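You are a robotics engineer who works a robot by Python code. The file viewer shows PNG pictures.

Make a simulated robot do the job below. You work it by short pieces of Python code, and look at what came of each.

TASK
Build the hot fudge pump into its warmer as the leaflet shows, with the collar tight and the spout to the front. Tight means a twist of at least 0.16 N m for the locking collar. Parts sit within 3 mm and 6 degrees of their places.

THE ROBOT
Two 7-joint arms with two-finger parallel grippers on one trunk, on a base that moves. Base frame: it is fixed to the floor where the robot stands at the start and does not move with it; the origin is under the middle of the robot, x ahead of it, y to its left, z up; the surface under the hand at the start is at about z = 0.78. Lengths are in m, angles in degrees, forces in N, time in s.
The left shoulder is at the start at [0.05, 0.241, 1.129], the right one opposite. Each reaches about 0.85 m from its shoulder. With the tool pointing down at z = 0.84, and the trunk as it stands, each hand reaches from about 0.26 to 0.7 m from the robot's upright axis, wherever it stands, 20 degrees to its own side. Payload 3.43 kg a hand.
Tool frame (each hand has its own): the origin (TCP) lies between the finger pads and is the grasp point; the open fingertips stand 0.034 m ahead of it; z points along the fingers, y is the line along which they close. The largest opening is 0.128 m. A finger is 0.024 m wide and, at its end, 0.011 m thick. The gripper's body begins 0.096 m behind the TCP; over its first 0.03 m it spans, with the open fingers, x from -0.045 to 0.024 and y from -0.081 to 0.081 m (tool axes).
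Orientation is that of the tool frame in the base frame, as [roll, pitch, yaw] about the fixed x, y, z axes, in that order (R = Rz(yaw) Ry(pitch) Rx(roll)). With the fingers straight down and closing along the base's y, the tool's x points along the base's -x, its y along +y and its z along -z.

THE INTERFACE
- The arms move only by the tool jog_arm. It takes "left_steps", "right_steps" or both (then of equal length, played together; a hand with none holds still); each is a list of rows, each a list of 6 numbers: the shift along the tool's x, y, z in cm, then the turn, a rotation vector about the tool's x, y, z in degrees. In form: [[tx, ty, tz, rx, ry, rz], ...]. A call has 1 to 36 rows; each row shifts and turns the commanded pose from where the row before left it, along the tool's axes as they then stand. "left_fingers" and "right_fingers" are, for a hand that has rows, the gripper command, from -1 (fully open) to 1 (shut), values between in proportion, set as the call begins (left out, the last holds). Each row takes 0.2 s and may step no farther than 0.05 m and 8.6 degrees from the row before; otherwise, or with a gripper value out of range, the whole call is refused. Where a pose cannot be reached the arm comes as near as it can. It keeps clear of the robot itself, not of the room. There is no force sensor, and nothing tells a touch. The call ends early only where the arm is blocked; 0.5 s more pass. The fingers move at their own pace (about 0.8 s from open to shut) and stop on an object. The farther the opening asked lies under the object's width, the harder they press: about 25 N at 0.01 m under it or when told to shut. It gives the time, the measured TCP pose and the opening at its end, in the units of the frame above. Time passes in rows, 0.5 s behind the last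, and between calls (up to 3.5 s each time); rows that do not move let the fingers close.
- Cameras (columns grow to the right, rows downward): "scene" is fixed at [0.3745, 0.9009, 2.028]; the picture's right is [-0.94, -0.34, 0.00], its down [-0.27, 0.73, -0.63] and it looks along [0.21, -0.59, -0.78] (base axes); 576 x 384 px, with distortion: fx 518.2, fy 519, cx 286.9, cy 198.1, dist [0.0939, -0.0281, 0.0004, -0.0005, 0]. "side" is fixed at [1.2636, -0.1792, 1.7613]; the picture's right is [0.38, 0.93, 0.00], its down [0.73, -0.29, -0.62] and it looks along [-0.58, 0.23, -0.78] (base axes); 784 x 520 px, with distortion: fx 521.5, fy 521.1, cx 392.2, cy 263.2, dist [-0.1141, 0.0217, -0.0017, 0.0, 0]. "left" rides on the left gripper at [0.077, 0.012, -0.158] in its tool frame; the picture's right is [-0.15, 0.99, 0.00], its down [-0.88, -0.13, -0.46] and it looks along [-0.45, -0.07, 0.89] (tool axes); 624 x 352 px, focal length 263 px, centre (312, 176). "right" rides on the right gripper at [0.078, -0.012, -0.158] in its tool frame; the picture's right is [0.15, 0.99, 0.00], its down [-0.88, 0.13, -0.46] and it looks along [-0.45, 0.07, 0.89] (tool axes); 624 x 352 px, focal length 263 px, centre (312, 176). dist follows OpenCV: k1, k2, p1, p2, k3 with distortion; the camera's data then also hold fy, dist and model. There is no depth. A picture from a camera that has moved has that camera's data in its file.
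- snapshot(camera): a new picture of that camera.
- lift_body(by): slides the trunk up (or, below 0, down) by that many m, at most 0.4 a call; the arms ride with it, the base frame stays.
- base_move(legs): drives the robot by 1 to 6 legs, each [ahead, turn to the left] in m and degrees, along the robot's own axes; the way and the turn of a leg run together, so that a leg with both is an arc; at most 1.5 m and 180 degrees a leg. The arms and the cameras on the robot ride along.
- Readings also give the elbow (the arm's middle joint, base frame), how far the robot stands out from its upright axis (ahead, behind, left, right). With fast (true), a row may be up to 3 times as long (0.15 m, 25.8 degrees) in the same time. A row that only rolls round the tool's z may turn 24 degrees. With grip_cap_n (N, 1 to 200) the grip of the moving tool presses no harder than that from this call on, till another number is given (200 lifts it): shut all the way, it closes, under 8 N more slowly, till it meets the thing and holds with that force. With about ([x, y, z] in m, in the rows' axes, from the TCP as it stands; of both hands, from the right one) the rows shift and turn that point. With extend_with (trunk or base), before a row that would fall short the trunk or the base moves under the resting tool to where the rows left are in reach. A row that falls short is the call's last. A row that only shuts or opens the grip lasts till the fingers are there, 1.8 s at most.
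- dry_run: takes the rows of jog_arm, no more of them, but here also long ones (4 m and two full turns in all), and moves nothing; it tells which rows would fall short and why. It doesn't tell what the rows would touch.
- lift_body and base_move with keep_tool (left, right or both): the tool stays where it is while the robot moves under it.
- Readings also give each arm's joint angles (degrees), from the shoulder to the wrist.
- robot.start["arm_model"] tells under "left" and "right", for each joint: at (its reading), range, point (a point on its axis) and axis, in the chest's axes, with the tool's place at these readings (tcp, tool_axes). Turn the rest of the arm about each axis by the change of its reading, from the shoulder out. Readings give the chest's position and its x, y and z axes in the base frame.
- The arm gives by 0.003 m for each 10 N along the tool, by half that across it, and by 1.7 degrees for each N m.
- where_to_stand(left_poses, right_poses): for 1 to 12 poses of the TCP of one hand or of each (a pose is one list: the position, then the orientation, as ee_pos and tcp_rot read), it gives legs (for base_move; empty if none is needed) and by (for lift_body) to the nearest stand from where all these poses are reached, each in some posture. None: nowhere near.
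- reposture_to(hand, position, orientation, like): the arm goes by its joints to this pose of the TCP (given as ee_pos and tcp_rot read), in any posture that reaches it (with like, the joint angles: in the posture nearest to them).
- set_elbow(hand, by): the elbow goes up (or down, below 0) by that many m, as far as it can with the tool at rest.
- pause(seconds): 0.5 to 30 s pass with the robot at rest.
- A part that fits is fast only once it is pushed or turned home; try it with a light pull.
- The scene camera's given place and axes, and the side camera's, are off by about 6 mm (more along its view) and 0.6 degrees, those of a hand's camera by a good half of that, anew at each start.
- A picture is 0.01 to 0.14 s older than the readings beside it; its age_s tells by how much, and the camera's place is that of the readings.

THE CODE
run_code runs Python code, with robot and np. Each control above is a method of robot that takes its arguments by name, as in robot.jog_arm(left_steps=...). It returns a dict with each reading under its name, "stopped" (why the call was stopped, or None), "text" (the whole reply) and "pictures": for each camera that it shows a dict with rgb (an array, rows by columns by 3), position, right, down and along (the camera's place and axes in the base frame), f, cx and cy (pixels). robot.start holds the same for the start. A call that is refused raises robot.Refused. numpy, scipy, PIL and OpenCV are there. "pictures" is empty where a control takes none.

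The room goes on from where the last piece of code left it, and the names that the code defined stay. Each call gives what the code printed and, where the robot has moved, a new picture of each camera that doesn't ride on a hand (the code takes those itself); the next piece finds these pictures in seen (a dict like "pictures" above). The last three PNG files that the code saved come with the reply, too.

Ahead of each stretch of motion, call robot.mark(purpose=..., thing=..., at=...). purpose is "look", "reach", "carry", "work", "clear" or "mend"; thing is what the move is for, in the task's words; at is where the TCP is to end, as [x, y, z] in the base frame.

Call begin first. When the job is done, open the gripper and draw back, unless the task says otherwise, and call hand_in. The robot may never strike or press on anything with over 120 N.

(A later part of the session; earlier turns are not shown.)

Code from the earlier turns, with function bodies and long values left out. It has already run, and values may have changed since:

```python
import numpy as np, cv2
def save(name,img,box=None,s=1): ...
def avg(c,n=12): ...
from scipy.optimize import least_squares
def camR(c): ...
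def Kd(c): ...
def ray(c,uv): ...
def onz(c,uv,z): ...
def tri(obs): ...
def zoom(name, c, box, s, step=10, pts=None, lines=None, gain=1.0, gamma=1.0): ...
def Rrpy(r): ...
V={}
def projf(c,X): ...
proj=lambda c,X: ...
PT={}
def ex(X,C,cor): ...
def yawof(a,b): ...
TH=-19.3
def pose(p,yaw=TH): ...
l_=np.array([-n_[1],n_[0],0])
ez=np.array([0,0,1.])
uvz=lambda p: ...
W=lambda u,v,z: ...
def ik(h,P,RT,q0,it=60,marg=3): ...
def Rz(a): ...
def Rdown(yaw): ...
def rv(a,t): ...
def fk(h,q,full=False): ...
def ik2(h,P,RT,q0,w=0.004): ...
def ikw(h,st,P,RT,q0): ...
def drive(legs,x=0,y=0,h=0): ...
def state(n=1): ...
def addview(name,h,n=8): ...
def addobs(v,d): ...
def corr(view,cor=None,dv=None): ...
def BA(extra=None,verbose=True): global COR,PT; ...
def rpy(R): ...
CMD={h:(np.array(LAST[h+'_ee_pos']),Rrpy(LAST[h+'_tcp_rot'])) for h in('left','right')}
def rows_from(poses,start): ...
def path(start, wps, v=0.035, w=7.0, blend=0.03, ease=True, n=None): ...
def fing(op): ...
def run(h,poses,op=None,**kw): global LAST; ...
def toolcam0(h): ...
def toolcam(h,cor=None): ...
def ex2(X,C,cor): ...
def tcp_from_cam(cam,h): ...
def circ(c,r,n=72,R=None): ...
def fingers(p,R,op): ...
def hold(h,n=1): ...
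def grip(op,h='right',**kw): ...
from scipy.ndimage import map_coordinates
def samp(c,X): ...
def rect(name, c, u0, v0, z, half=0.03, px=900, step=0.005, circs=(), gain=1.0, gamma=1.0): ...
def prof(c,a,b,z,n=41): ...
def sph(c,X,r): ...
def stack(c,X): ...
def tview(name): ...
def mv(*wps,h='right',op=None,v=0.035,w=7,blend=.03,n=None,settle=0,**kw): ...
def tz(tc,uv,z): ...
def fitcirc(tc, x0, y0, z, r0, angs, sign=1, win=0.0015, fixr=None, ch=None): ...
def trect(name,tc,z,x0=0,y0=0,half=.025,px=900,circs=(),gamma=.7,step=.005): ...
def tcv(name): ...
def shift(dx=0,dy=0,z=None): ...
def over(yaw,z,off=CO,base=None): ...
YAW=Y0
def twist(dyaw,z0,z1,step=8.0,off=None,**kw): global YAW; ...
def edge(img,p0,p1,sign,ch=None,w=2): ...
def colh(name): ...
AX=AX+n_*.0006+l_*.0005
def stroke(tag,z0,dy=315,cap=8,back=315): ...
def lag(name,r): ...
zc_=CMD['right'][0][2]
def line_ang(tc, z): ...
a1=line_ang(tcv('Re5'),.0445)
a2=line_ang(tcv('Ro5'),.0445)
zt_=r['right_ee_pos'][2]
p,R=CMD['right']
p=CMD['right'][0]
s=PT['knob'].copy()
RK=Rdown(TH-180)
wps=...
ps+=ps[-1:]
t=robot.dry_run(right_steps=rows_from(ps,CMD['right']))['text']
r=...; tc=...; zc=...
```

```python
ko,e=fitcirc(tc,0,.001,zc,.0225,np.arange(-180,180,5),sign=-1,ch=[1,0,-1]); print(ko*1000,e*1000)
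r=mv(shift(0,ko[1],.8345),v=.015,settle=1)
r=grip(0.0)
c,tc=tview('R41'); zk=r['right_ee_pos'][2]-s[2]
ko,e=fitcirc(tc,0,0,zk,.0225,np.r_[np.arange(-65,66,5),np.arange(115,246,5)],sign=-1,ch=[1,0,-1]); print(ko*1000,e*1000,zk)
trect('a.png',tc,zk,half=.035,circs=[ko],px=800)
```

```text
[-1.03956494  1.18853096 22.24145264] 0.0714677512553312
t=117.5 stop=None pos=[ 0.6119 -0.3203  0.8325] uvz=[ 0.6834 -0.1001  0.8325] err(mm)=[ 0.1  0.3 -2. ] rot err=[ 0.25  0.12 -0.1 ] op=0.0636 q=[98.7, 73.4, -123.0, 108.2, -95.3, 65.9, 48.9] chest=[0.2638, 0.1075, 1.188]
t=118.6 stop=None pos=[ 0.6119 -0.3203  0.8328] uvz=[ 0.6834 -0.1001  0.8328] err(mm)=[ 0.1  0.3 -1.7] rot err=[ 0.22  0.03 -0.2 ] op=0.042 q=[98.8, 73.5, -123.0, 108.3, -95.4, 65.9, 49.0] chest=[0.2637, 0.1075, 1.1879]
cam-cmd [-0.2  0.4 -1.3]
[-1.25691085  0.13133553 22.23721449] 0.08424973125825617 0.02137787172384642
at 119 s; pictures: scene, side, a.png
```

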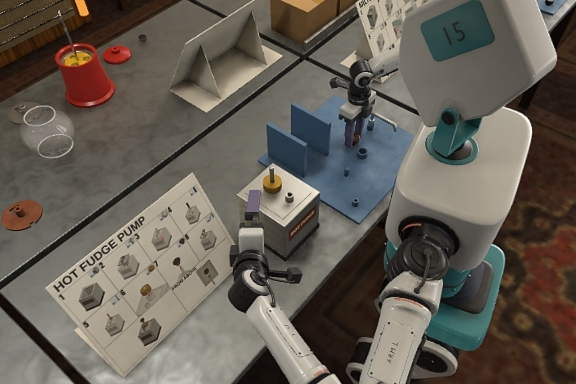

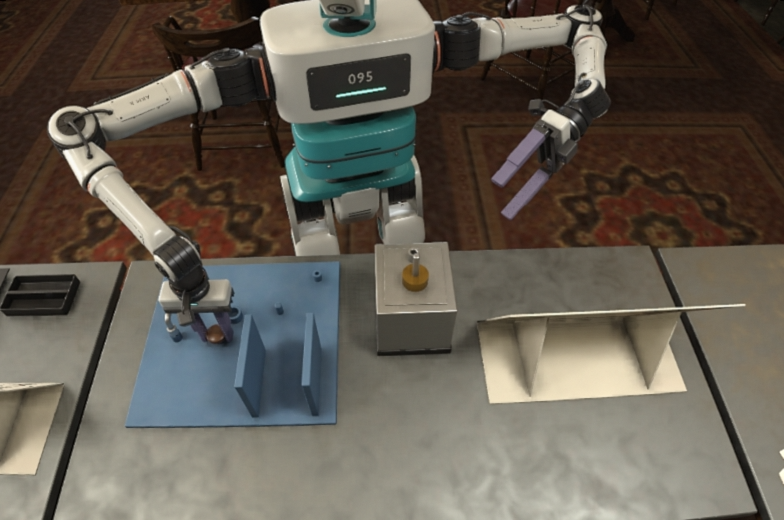

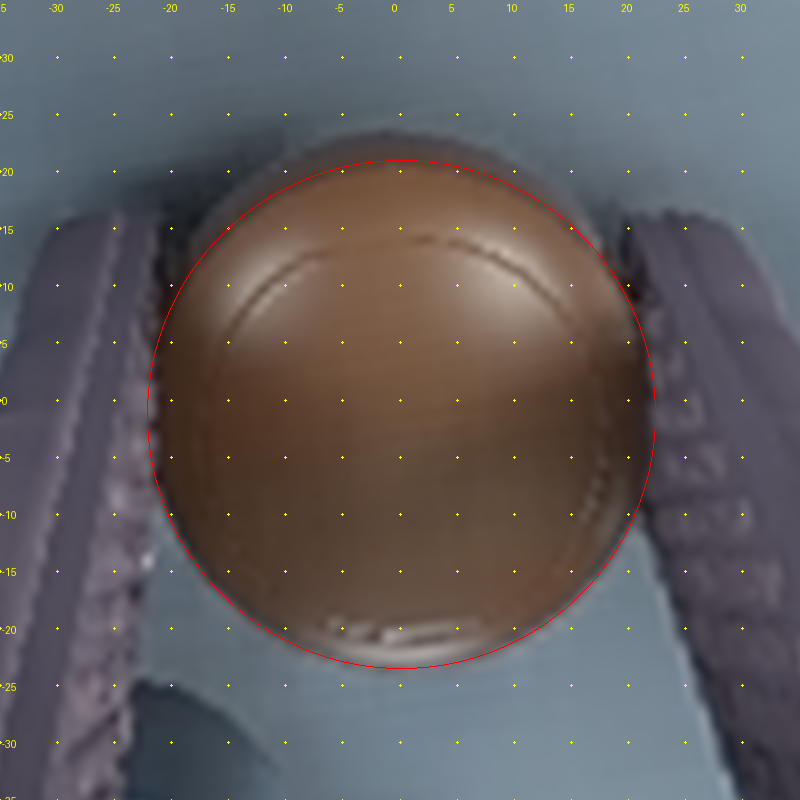

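```python
RD=W(.6695+.0006,.3157,1.0365)
YK=TH-56; Rk=Rdown(YK); p=CMD['right'][0]
wps=[(np.array([p[0],p[1],.98]),Rdown(TH-165)),(W(.675,.12,1.12),Rdown(TH-100)),(np.array([RD[0],RD[1],1.12]),Rk),(np.array([RD[0],RD[1],1.0905]),Rk)]
ps=path(CMD['right'],wps,v=.034,blend=.025); ps+=ps[-1:]*2
t=robot.dry_run(right_steps=rows_from(ps,CMD['right']))['text']; print(t,len(ps))
if 'every row' in t:
    robot.mark(purpose='carry',thing='knob',at=[float(RD[0]),float(RD[1]),1.07])
    r=run('right',ps)
    c,tc=tview('R42'); zt_=r['right_ee_pos'][2]
    trect('a.png',tc,zt_-.9815,x0=.01,y0=-.015,half=.05,gamma=.8)
    trect('c.png',tc,zk,half=.035,circs=[ko],px=800)
    c=addview('L42','left'); zoom('b.png',c,(230,45,345,115),12,gamma=.7)
```

```text
every row is in reach 25
t=123.7 stop=None pos=[0.7372 0.0769 1.0888] uvz=[0.6704 0.3162 1.0888] err(mm)=[ 0.3  0.5 -1.7] rot err=[ 0.29  0.08 -0.1 ] op=0.042 q=[109.7, 5.9, -92.5, 72.9, -71.0, 95.1, -42.9] chest=[0.2638, 0.1063, 1.1869]
cam-cmd [ 0.3 -0.2 -1.1]
at 124 s; pictures: scene, side, a.png, c.png, b.png
```

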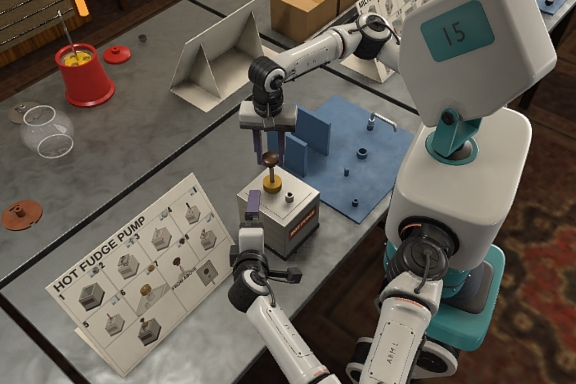

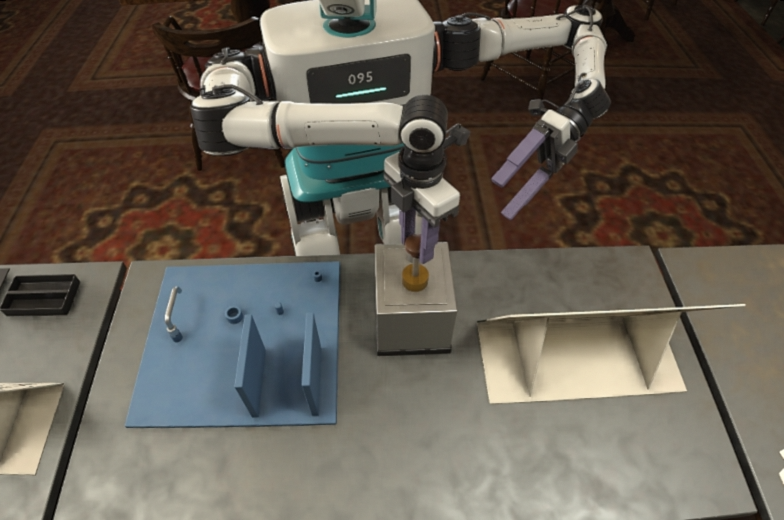

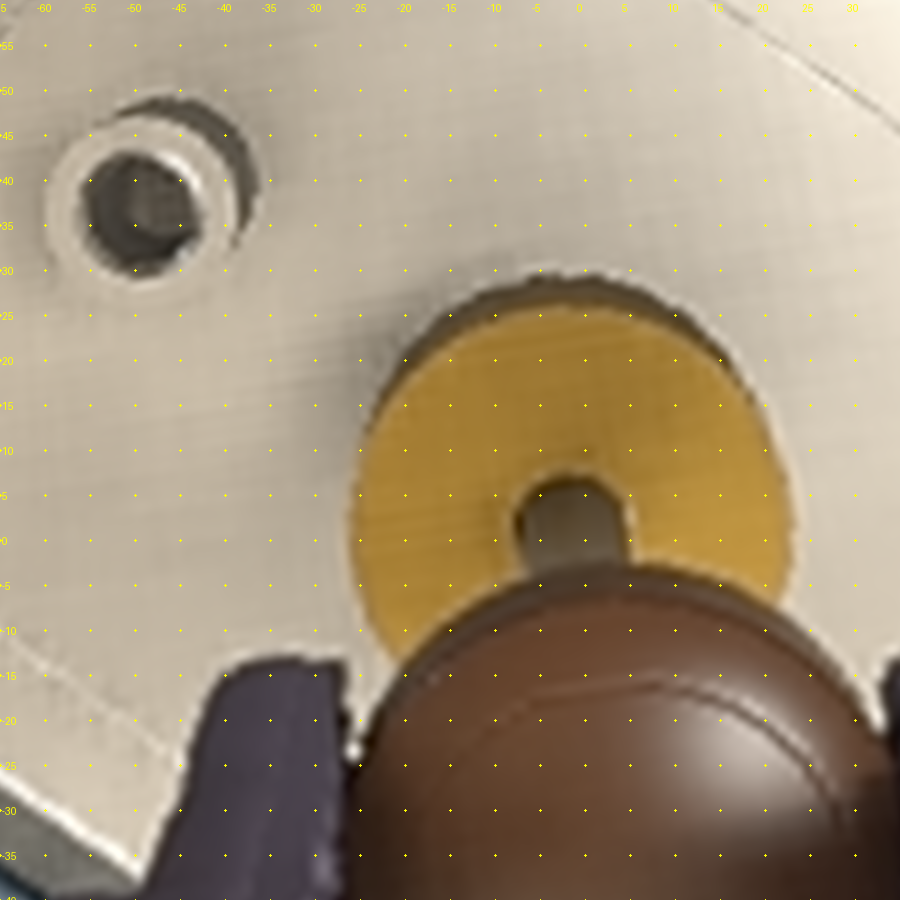

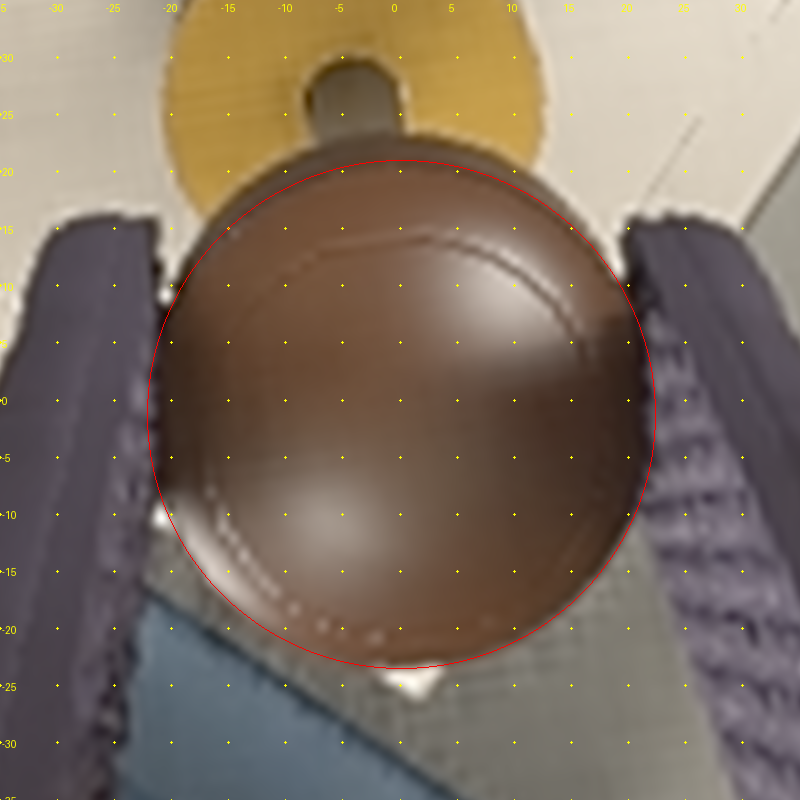

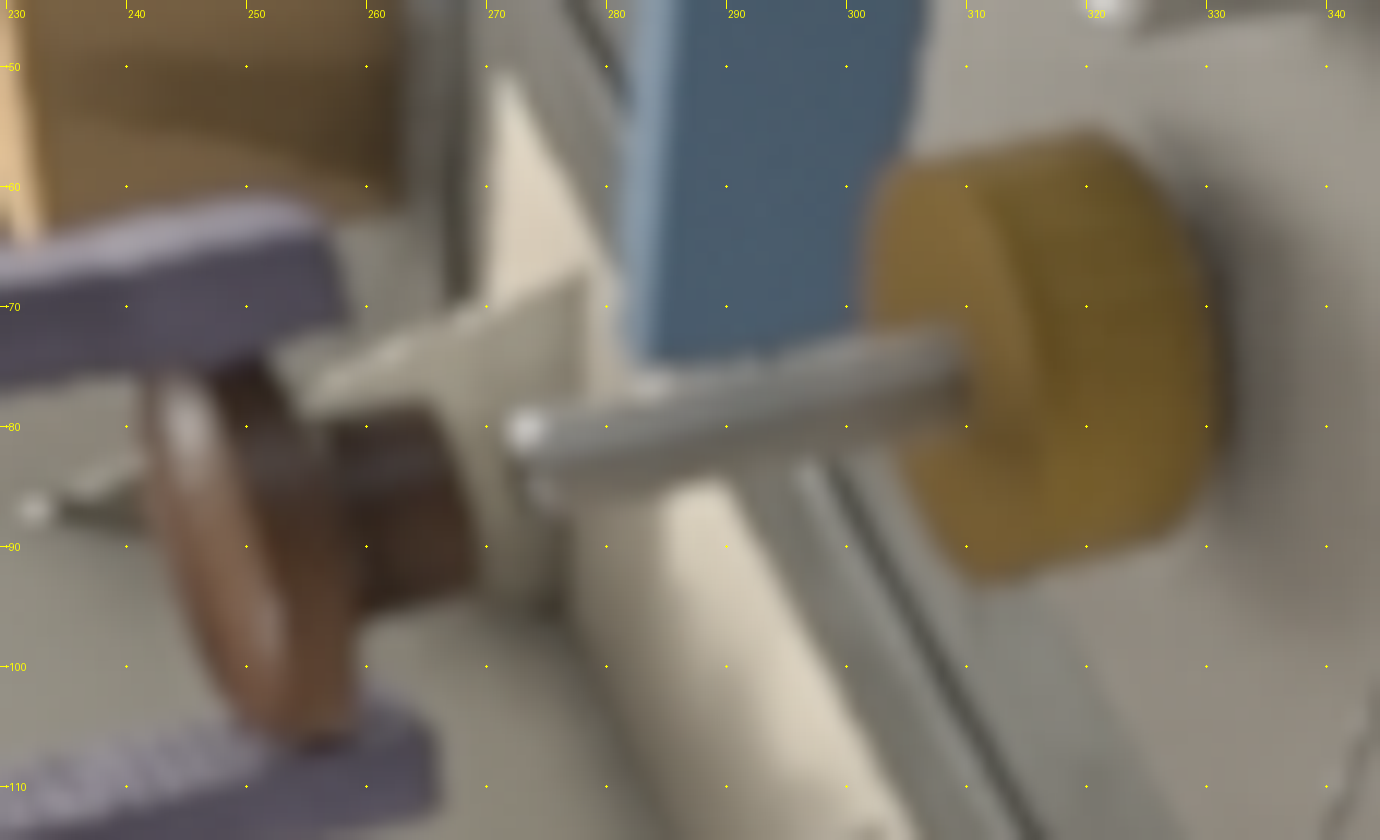

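```python
co,e=fitcirc(tc,.0014,-.0015,zt_-.9815,.025,np.arange(-100,101,5),sign=-1,ch=[1,0,-1]); print(co*1000,e*1000)
dx,dy=.0009,-.0013
P1=shift(dx,dy,1.089); P2=shift(dx,dy,1.078)
r=run('right',path(CMD['right'],[(P1,Rk)],n=1)+path((P1,Rk),[(P2,Rk)],n=4))
c,tc=tview('R43'); trect('c.png',tc,zk,half=.035,circs=[ko],px=600)
c=addview('L43','left'); zoom('b.png',c,(230,45,345,115),10,gamma=.7)
```

```text
[ 1.4549133  -1.625948   24.47394671] 0.07399071941542461
t=124.9 stop=None pos=[0.7356 0.0768 1.0779] uvz=[0.6689 0.3156 1.0779] err(mm)=[ 0.4 -0.1 -0.1] rot err=[ 0.19  0.05 -0.1 ] op=0.042 q=[108.7, 6.2, -93.0, 74.4, -71.7, 93.9, -42.0] chest=[0.2637, 0.1063, 1.187]
cam-cmd [-0.4 -0.1 -1.2]
at 125 s; pictures: scene, side, c.png, b.png
```

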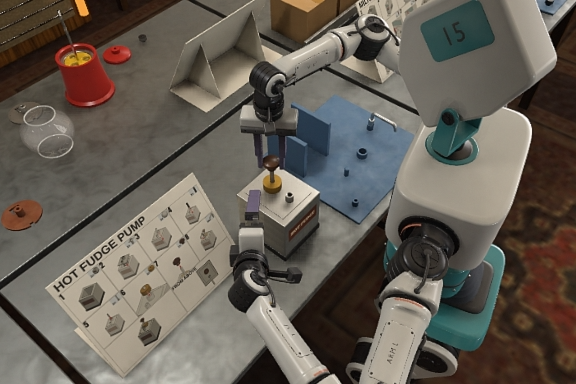

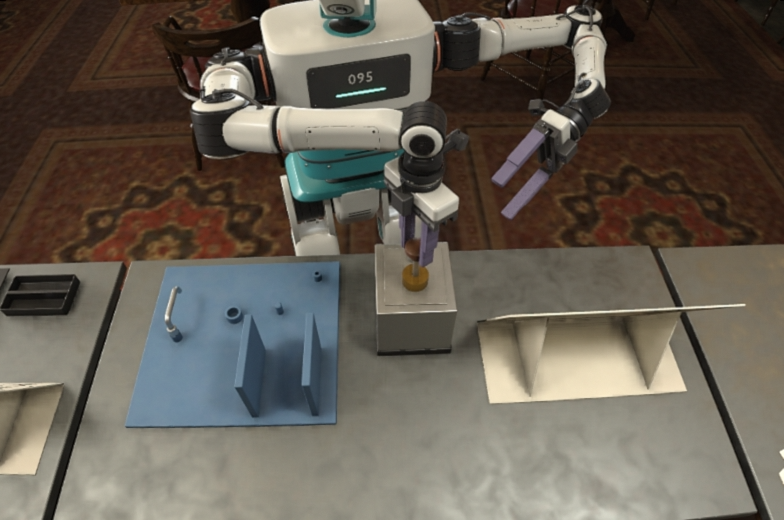

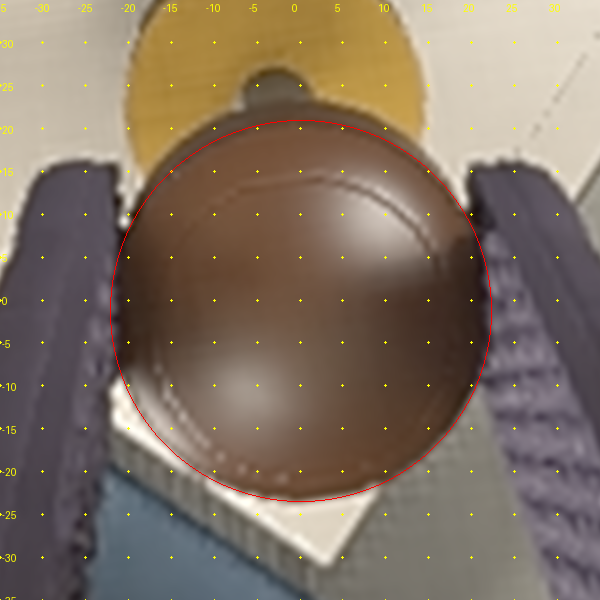

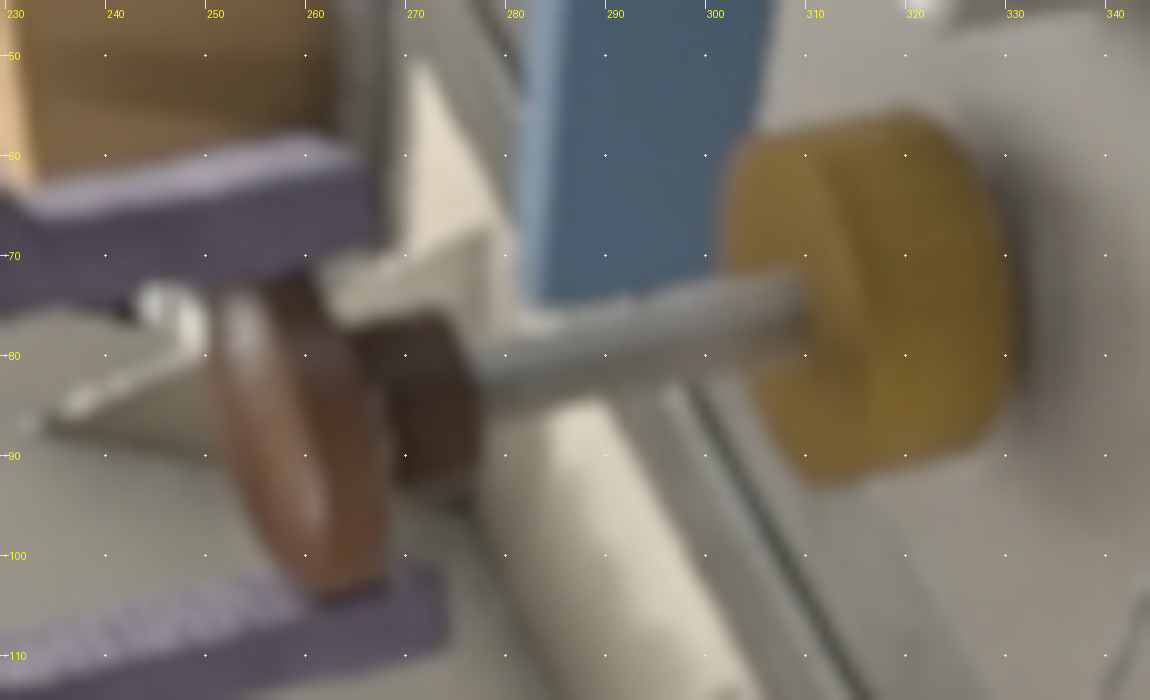

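```python
robot.mark(purpose='work',thing='knob',at=[float(RD[0]),float(RD[1]),1.066])
r=mv(shift(0,0,1.069),n=4)
c,tc=tview('R44'); trect('c.png',tc,zk,half=.035,circs=[ko],px=600)
c=addview('L44','left'); zoom('b.png',c,(230,45,345,115),10,gamma=.7)
```

```text
t=126.1 stop=None pos=[0.7346 0.0766 1.0722] uvz=[0.668  0.3151 1.0722] err(mm)=[-0.5 -0.6  3.2] rot err=[ 0.37 -0.21 -0.2 ] op=0.042 q=[108.2, 6.6, -93.3, 75.2, -72.3, 93.1, -41.6] chest=[0.2634, 0.1063, 1.187]
cam-cmd [-0.9  0.5  1.5]
at 126 s; pictures: scene, side, c.png, b.png
```

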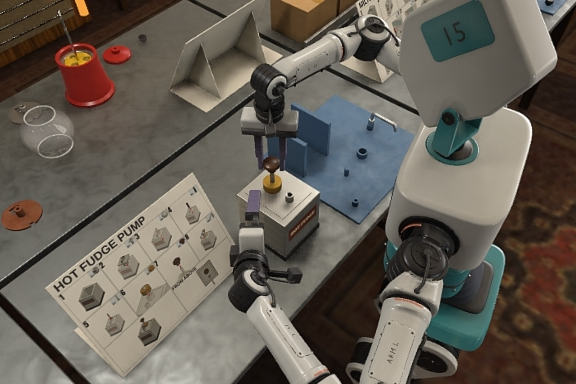

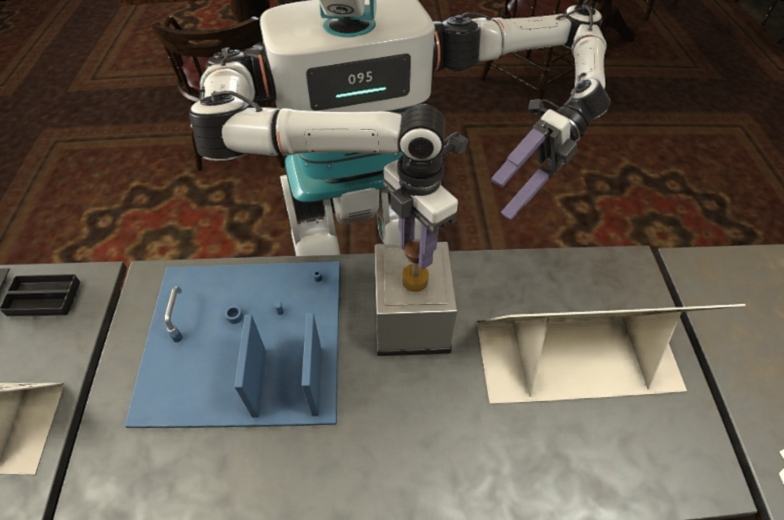

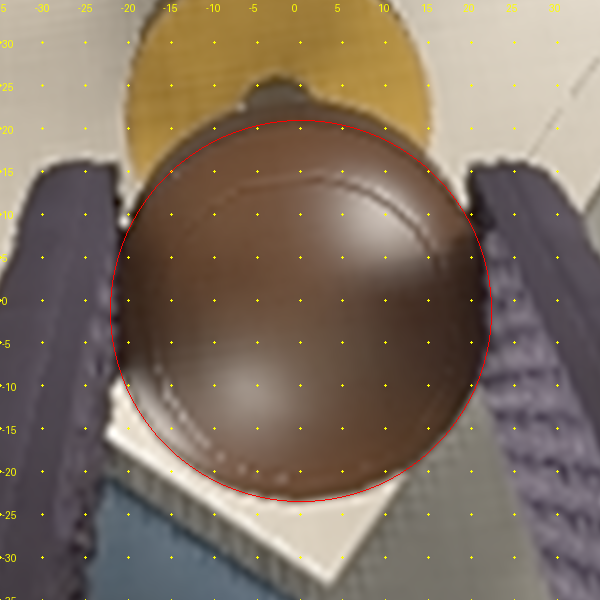

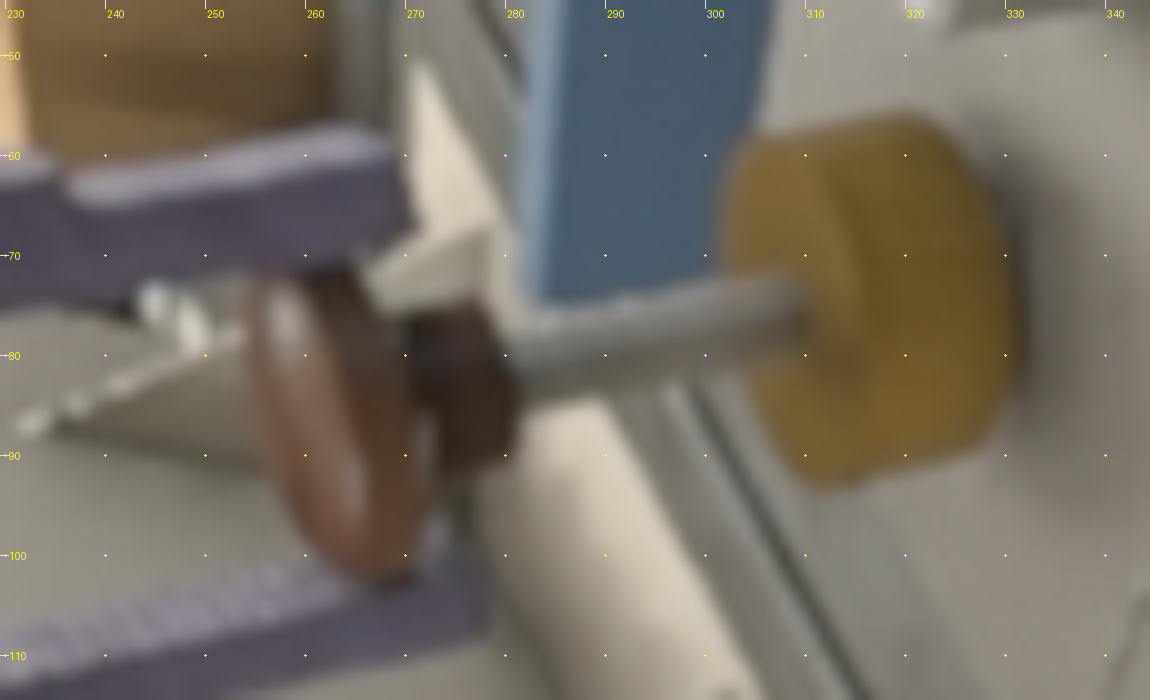

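```python
def knobh(name):
    im=V[name]['cam']['rgb']; ref=edge(im,(374,50),(386,55),-1,w=3)
    return np.round([edge(im,(274,88),(294,86),1,w=.7)-ref],2)
r=mv(shift(0,0,1.064),n=3)
c,tc=tview('R45'); trect('c.png',tc,zk,half=.035,circs=[ko],px=600)
c=addview('L45','left'); zoom('b.png',c,(230,45,345,115),10,gamma=.7)
```

```text
t=127.1 stop=None pos=[0.7348 0.076  1.0703] uvz=[0.6684 0.3146 1.0703] err(mm)=[-0.1 -1.1  6.3] rot err=[ 0.39 -0.31 -0.1 ] op=0.042 q=[108.0, 6.6, -93.3, 75.1, -72.4, 92.9, -41.7] chest=[0.2624, 0.1086, 1.1873]
cam-cmd [-0.3 -0.1  7.7]
at 127 s; pictures: scene, side, c.png, b.png
```

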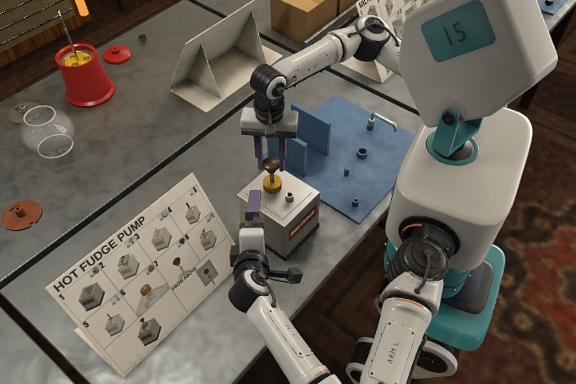

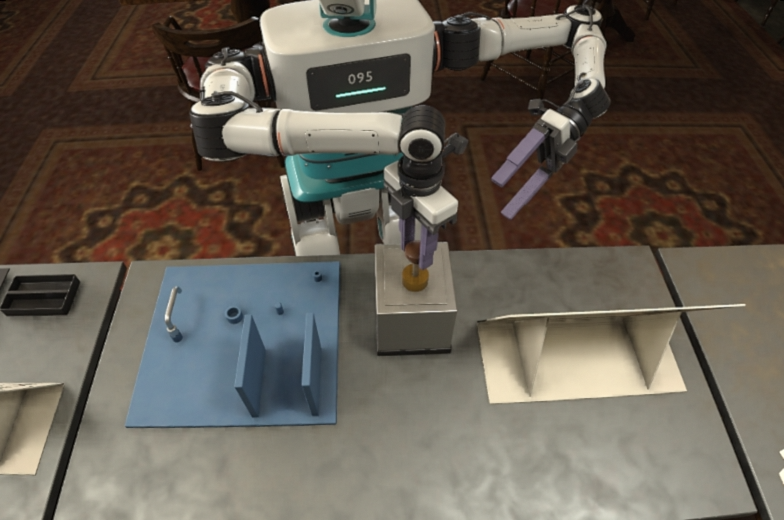

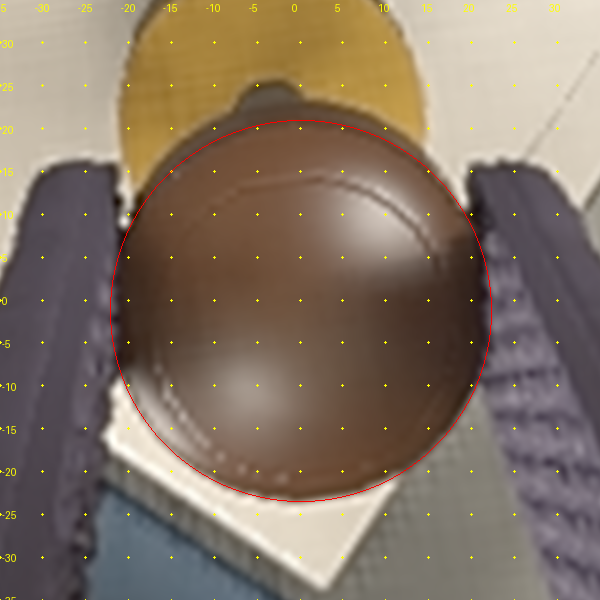

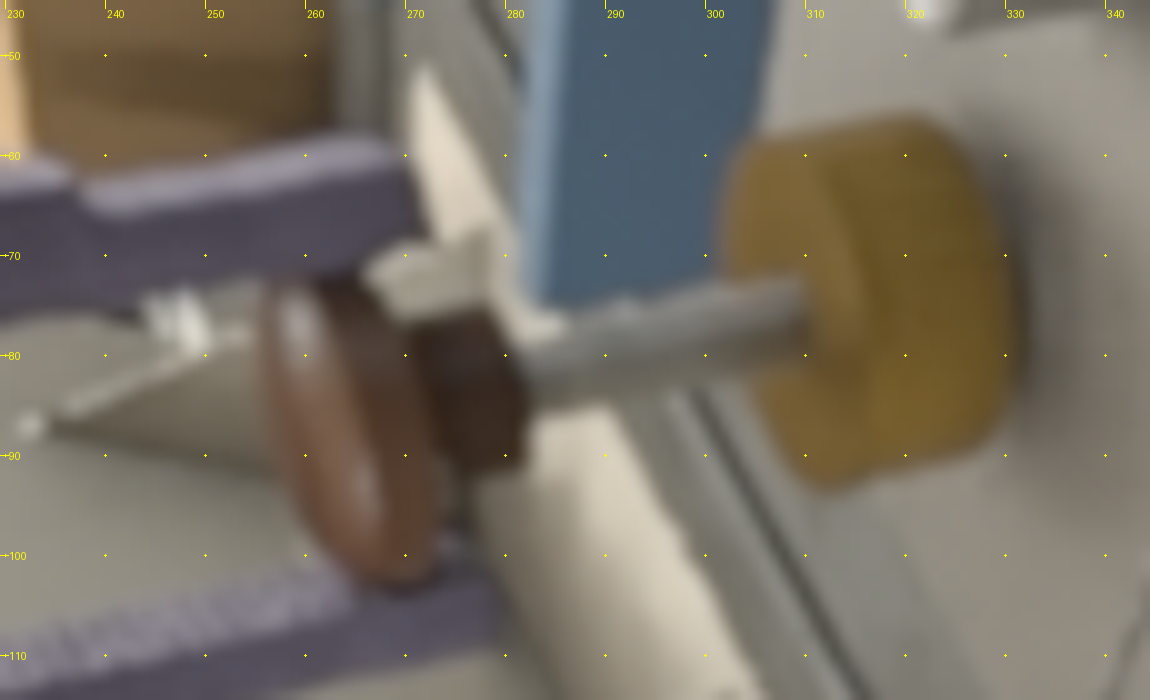

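```python
def knobh(name):
    im=V[name]['cam']['rgb']; ref=edge(im,(374,50),(386,55),-1,w=3)
    g=im.mean(2); sub=g[74:90,235:275]; 
    return np.round([edge(im,(258,89.5),(288,87.5),1,w=.5)-ref],2)
def hl(name):
    im=V[name]['cam']['rgb']; ref=edge(im,(374,50),(386,55),-1,w=3)
    # lower end of the knob's stem, measured just above the rod
    xs=np.arange(262,290,.05); out=[]
    for y in(77,88):
        pr=map_coordinates(im.mean(2),[y+0*xs,xs],order=3); k=np.where(pr<45)[0]; out.append(xs[k[-1]]-ref if len(k) else np.nan)
    return np.round(out,2)
for k in['L42','L43','L44','L45']: print(k,hl(k))
r=mv(shift(0,0,1.060),n=3)
c,tc=tview('R46'); trect('c.png',tc,zk,half=.035,circs=[ko],px=600)
c=addview('L46','left'); zoom('b.png',c,(230,45,345,115),10,gamma=.7); print(hl('L46'))
```

```text
L42 [    nan -109.82]
L43 [-104.75 -101.25]
L44 [-100.65  -98.  ]
L45 [-100.27  -97.37]
t=127.9 stop=None pos=[0.735  0.0768 1.066 ] uvz=[0.6683 0.3154 1.066 ] err(mm)=[-0.2 -0.3  6. ] rot err=[ 0.39 -0.31 -0.2 ] op=0.042 q=[107.7, 6.5, -93.5, 75.3, -72.7, 92.6, -41.5] chest=[0.2624, 0.1085, 1.1873]
cam-cmd [0.9 0.3 6.2]
[-96.88 -94.68]
at 128 s; pictures: scene, side, c.png, b.png
```

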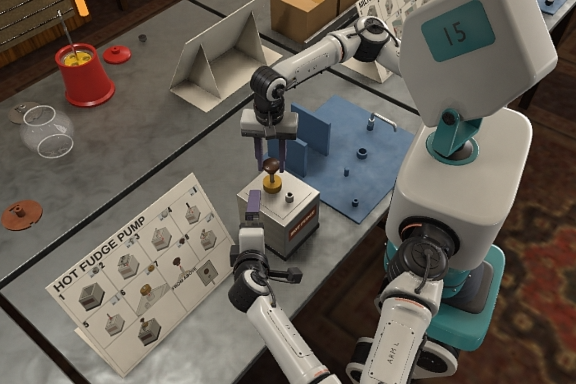

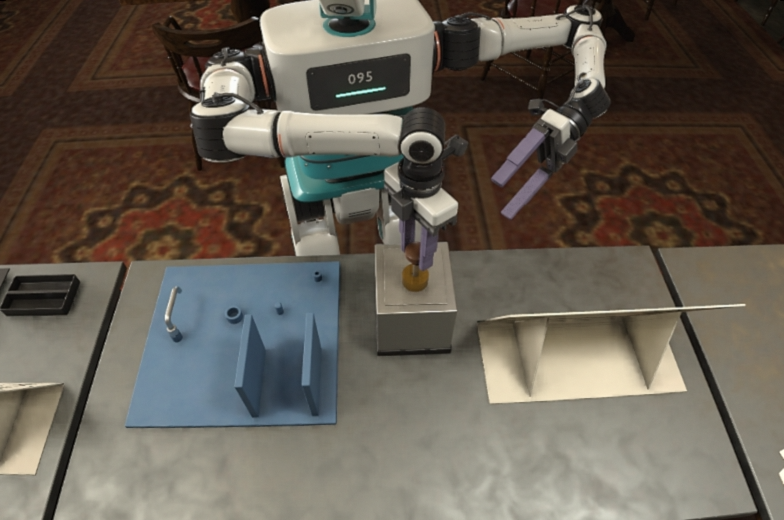

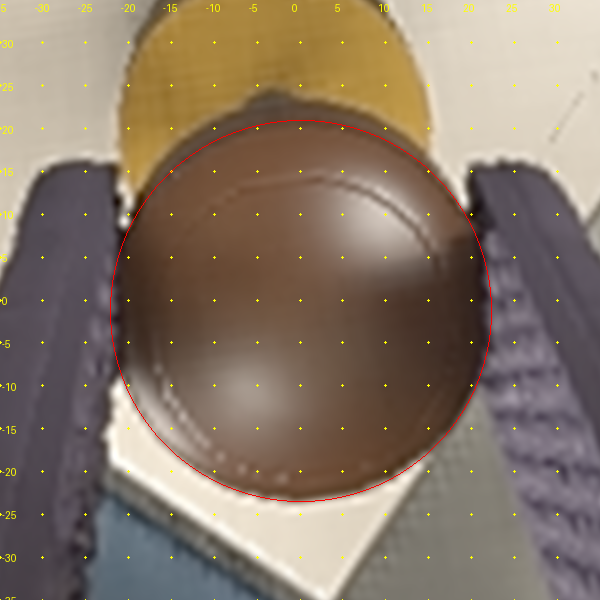

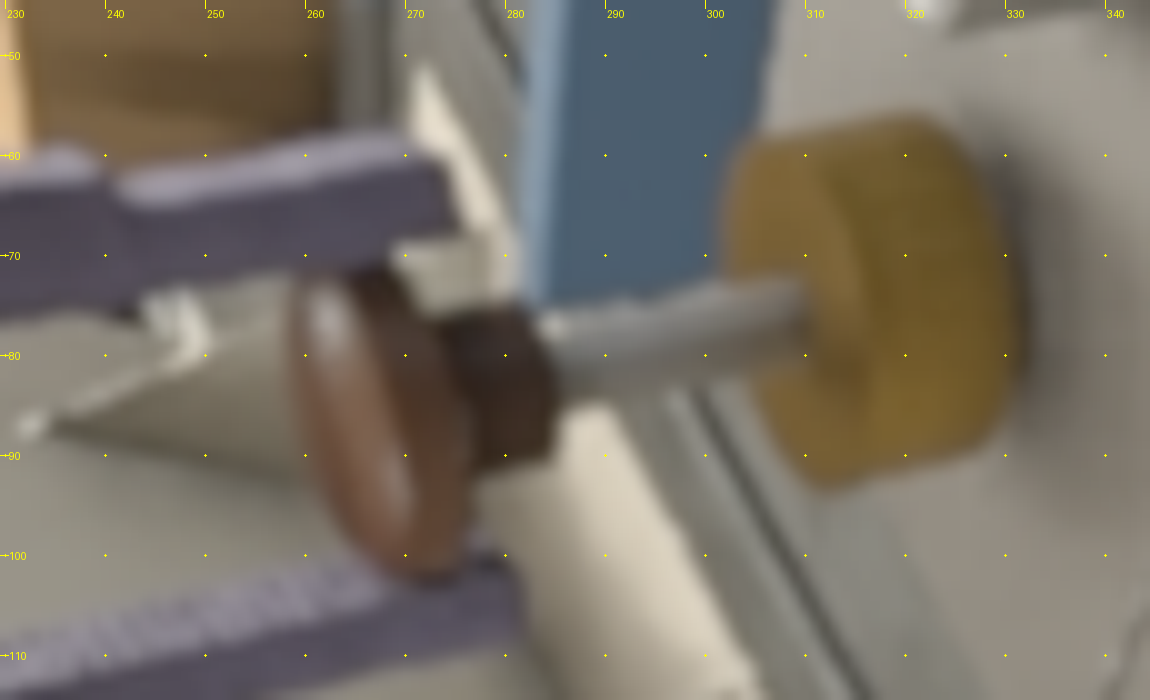

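```python
r=mv(shift(0,0,1.056),n=3)
c,tc=tview('R47'); trect('c.png',tc,zk,half=.035,circs=[ko],px=600)
c=addview('L47','left'); zoom('b.png',c,(230,45,345,115),10,gamma=.7); print(hl('L47'))
```

```text
t=128.7 stop=None pos=[0.735  0.0769 1.0659] uvz=[0.6683 0.3155 1.0659] err(mm)=[-0.2 -0.2  9.9] rot err=[ 0.42 -0.41 -0.2 ] op=0.042 q=[107.6, 6.5, -93.5, 75.3, -72.8, 92.5, -41.4] chest=[0.2619, 0.1084, 1.1874]
cam-cmd [-1.3  0.5  9.8]
[-97.13 -94.53]
at 129 s; pictures: scene, side, c.png, b.png
```

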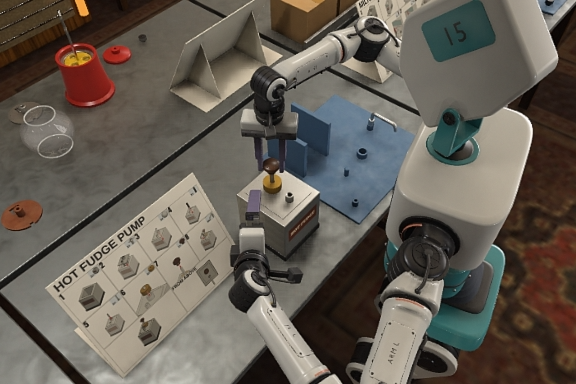

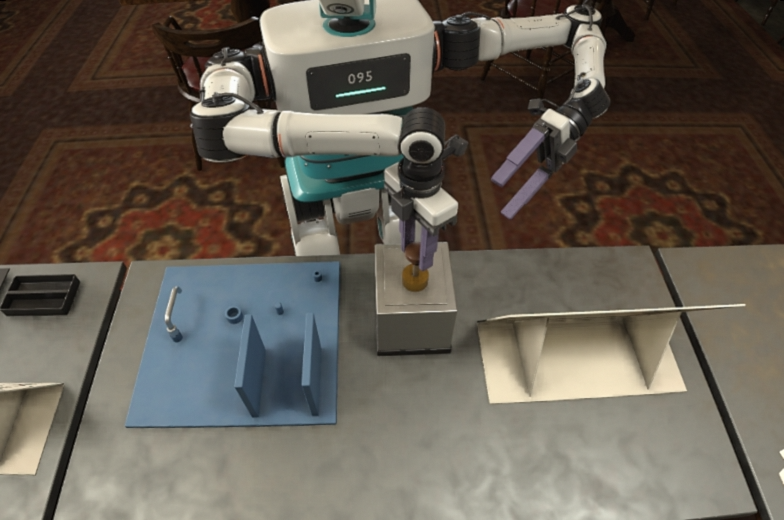

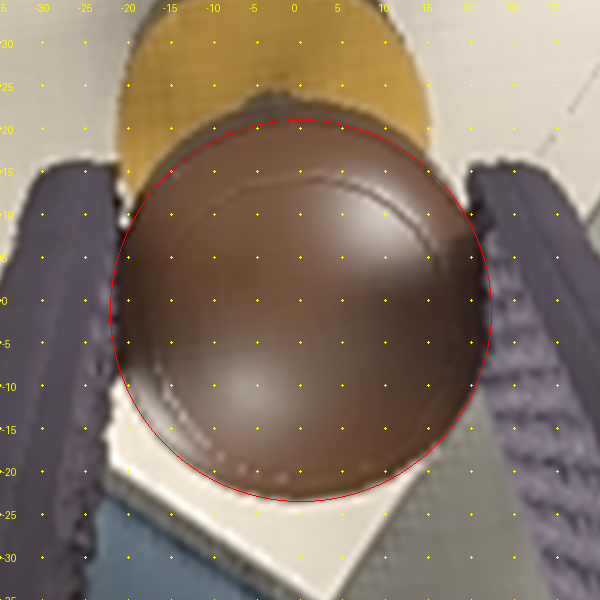

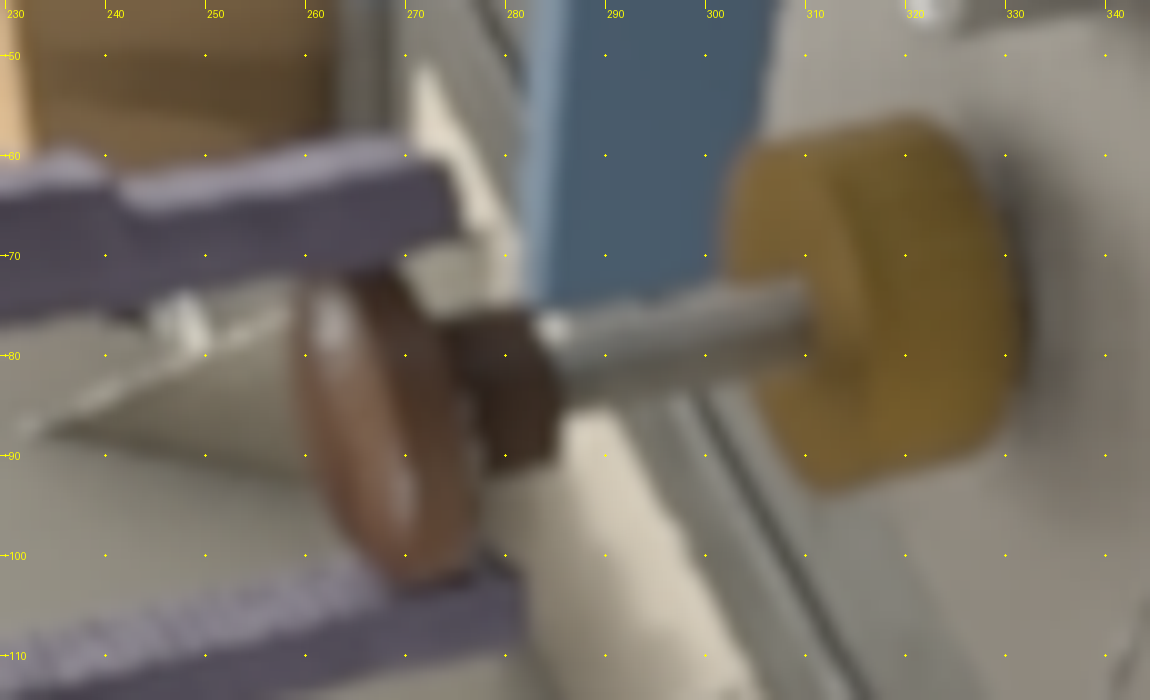

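```python
r=mv(shift(0,0,1.0705),n=4)
c,tc=tview('R48'); trect('c.png',tc,zk,half=.035,circs=[ko],px=600)
c=addview('L48','left'); zoom('b.png',c,(230,20,390,125),8,gamma=.7); print(hl('L48'),colh('L48'),colh('L47'))
```

```text
t=129.8 stop=None pos=[0.7346 0.0757 1.0696] uvz=[0.6683 0.3142 1.0696] err(mm)=[-0.2 -1.5 -0.9] rot err=[ 0.1   0.03 -0.1 ] op=0.042 q=[107.9, 6.4, -93.3, 75.0, -72.3, 93.3, -41.7] chest=[0.2639, 0.1074, 1.1874]
cam-cmd [ 0.6  0.4 -0.5]
[-99.02 -96.97] [-48.21 -77.49 379.12] [-48.35 -77.73 379.48]
at 130 s; pictures: scene, side, c.png, b.png
```

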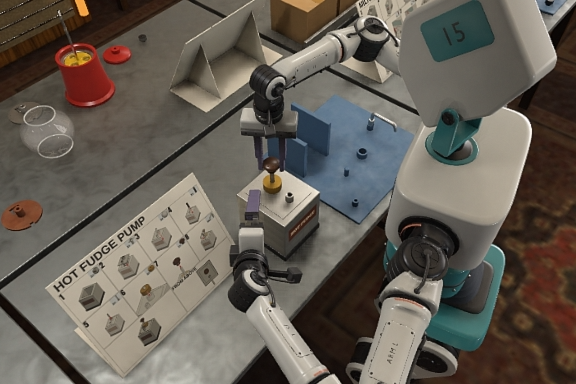

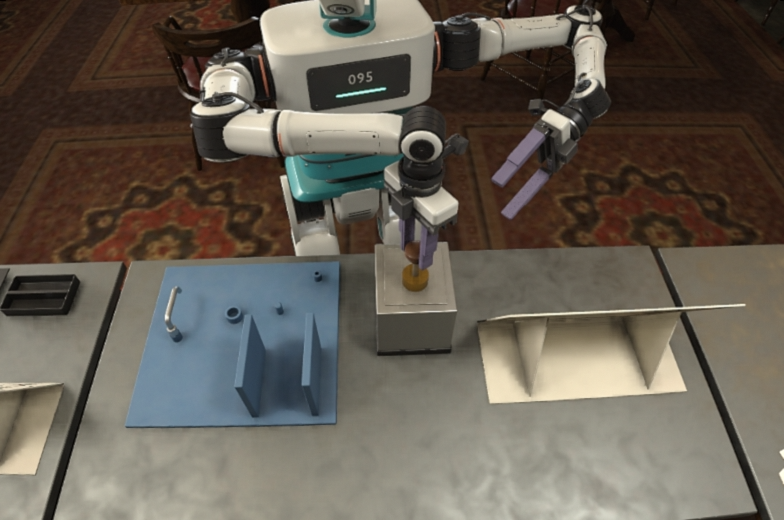

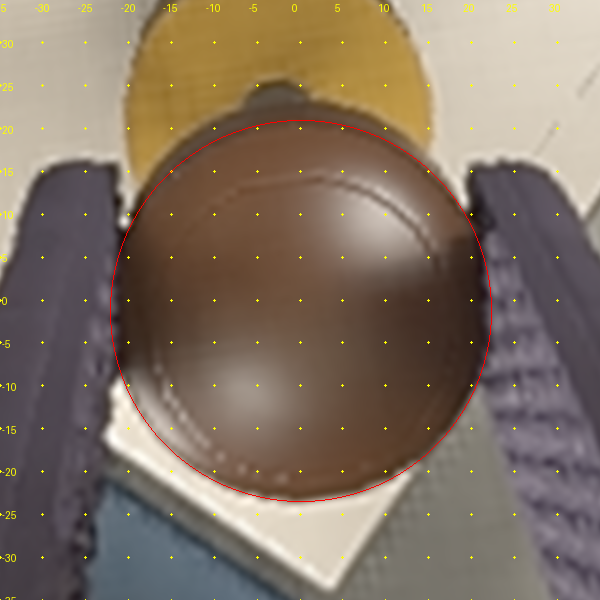

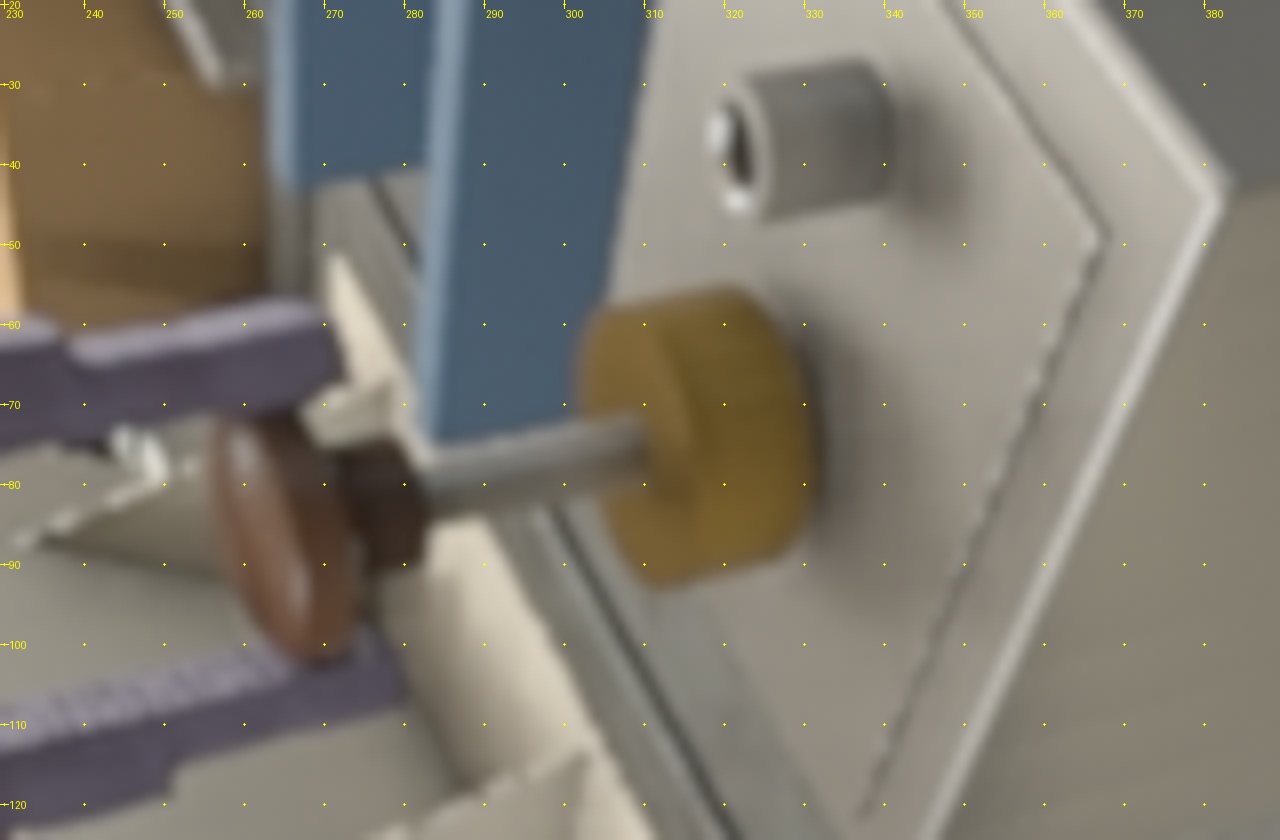

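```python
r=mv(shift(0,0,1.0655),n=2)
c=addview('L49','left'); print(hl('L49'))
```

```text
t=130.4 stop=None pos=[0.735  0.0774 1.0669] uvz=[0.6681 0.316  1.0669] err(mm)=[-0.4  0.3  1.4] rot err=[ 0.22 -0.05 -0.1 ] op=0.042 q=[107.6, 6.5, -93.4, 75.2, -72.6, 92.9, -41.6] chest=[0.2638, 0.1074, 1.1876]
[-96.44 -94.89]
at 130 s; pictures: scene, side
```

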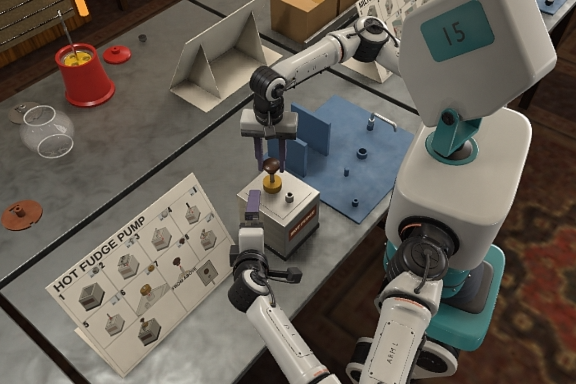

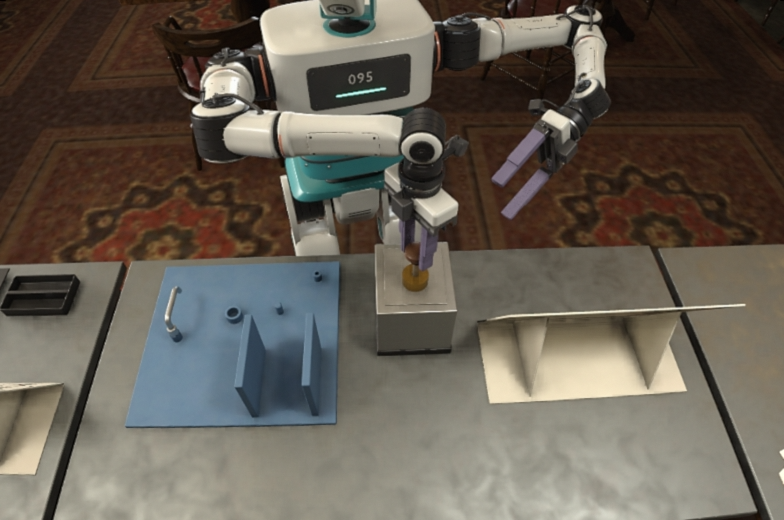

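```python
zoom('a.png',corr(V['R12']),(20,40,140,180),8,gamma=.8)
zoom('b.png',corr(V['R17']),(160,45,240,175),9,gamma=.8)
zoom('c.png',corr(V['R40']),(385,135,455,245),10,gamma=.8)
print(uvz(PT['spoutNut']))
```

```text
[ 0.677853   -0.19527079  0.82751645]
at 130 s; pictures: a.png, b.png, c.png
```

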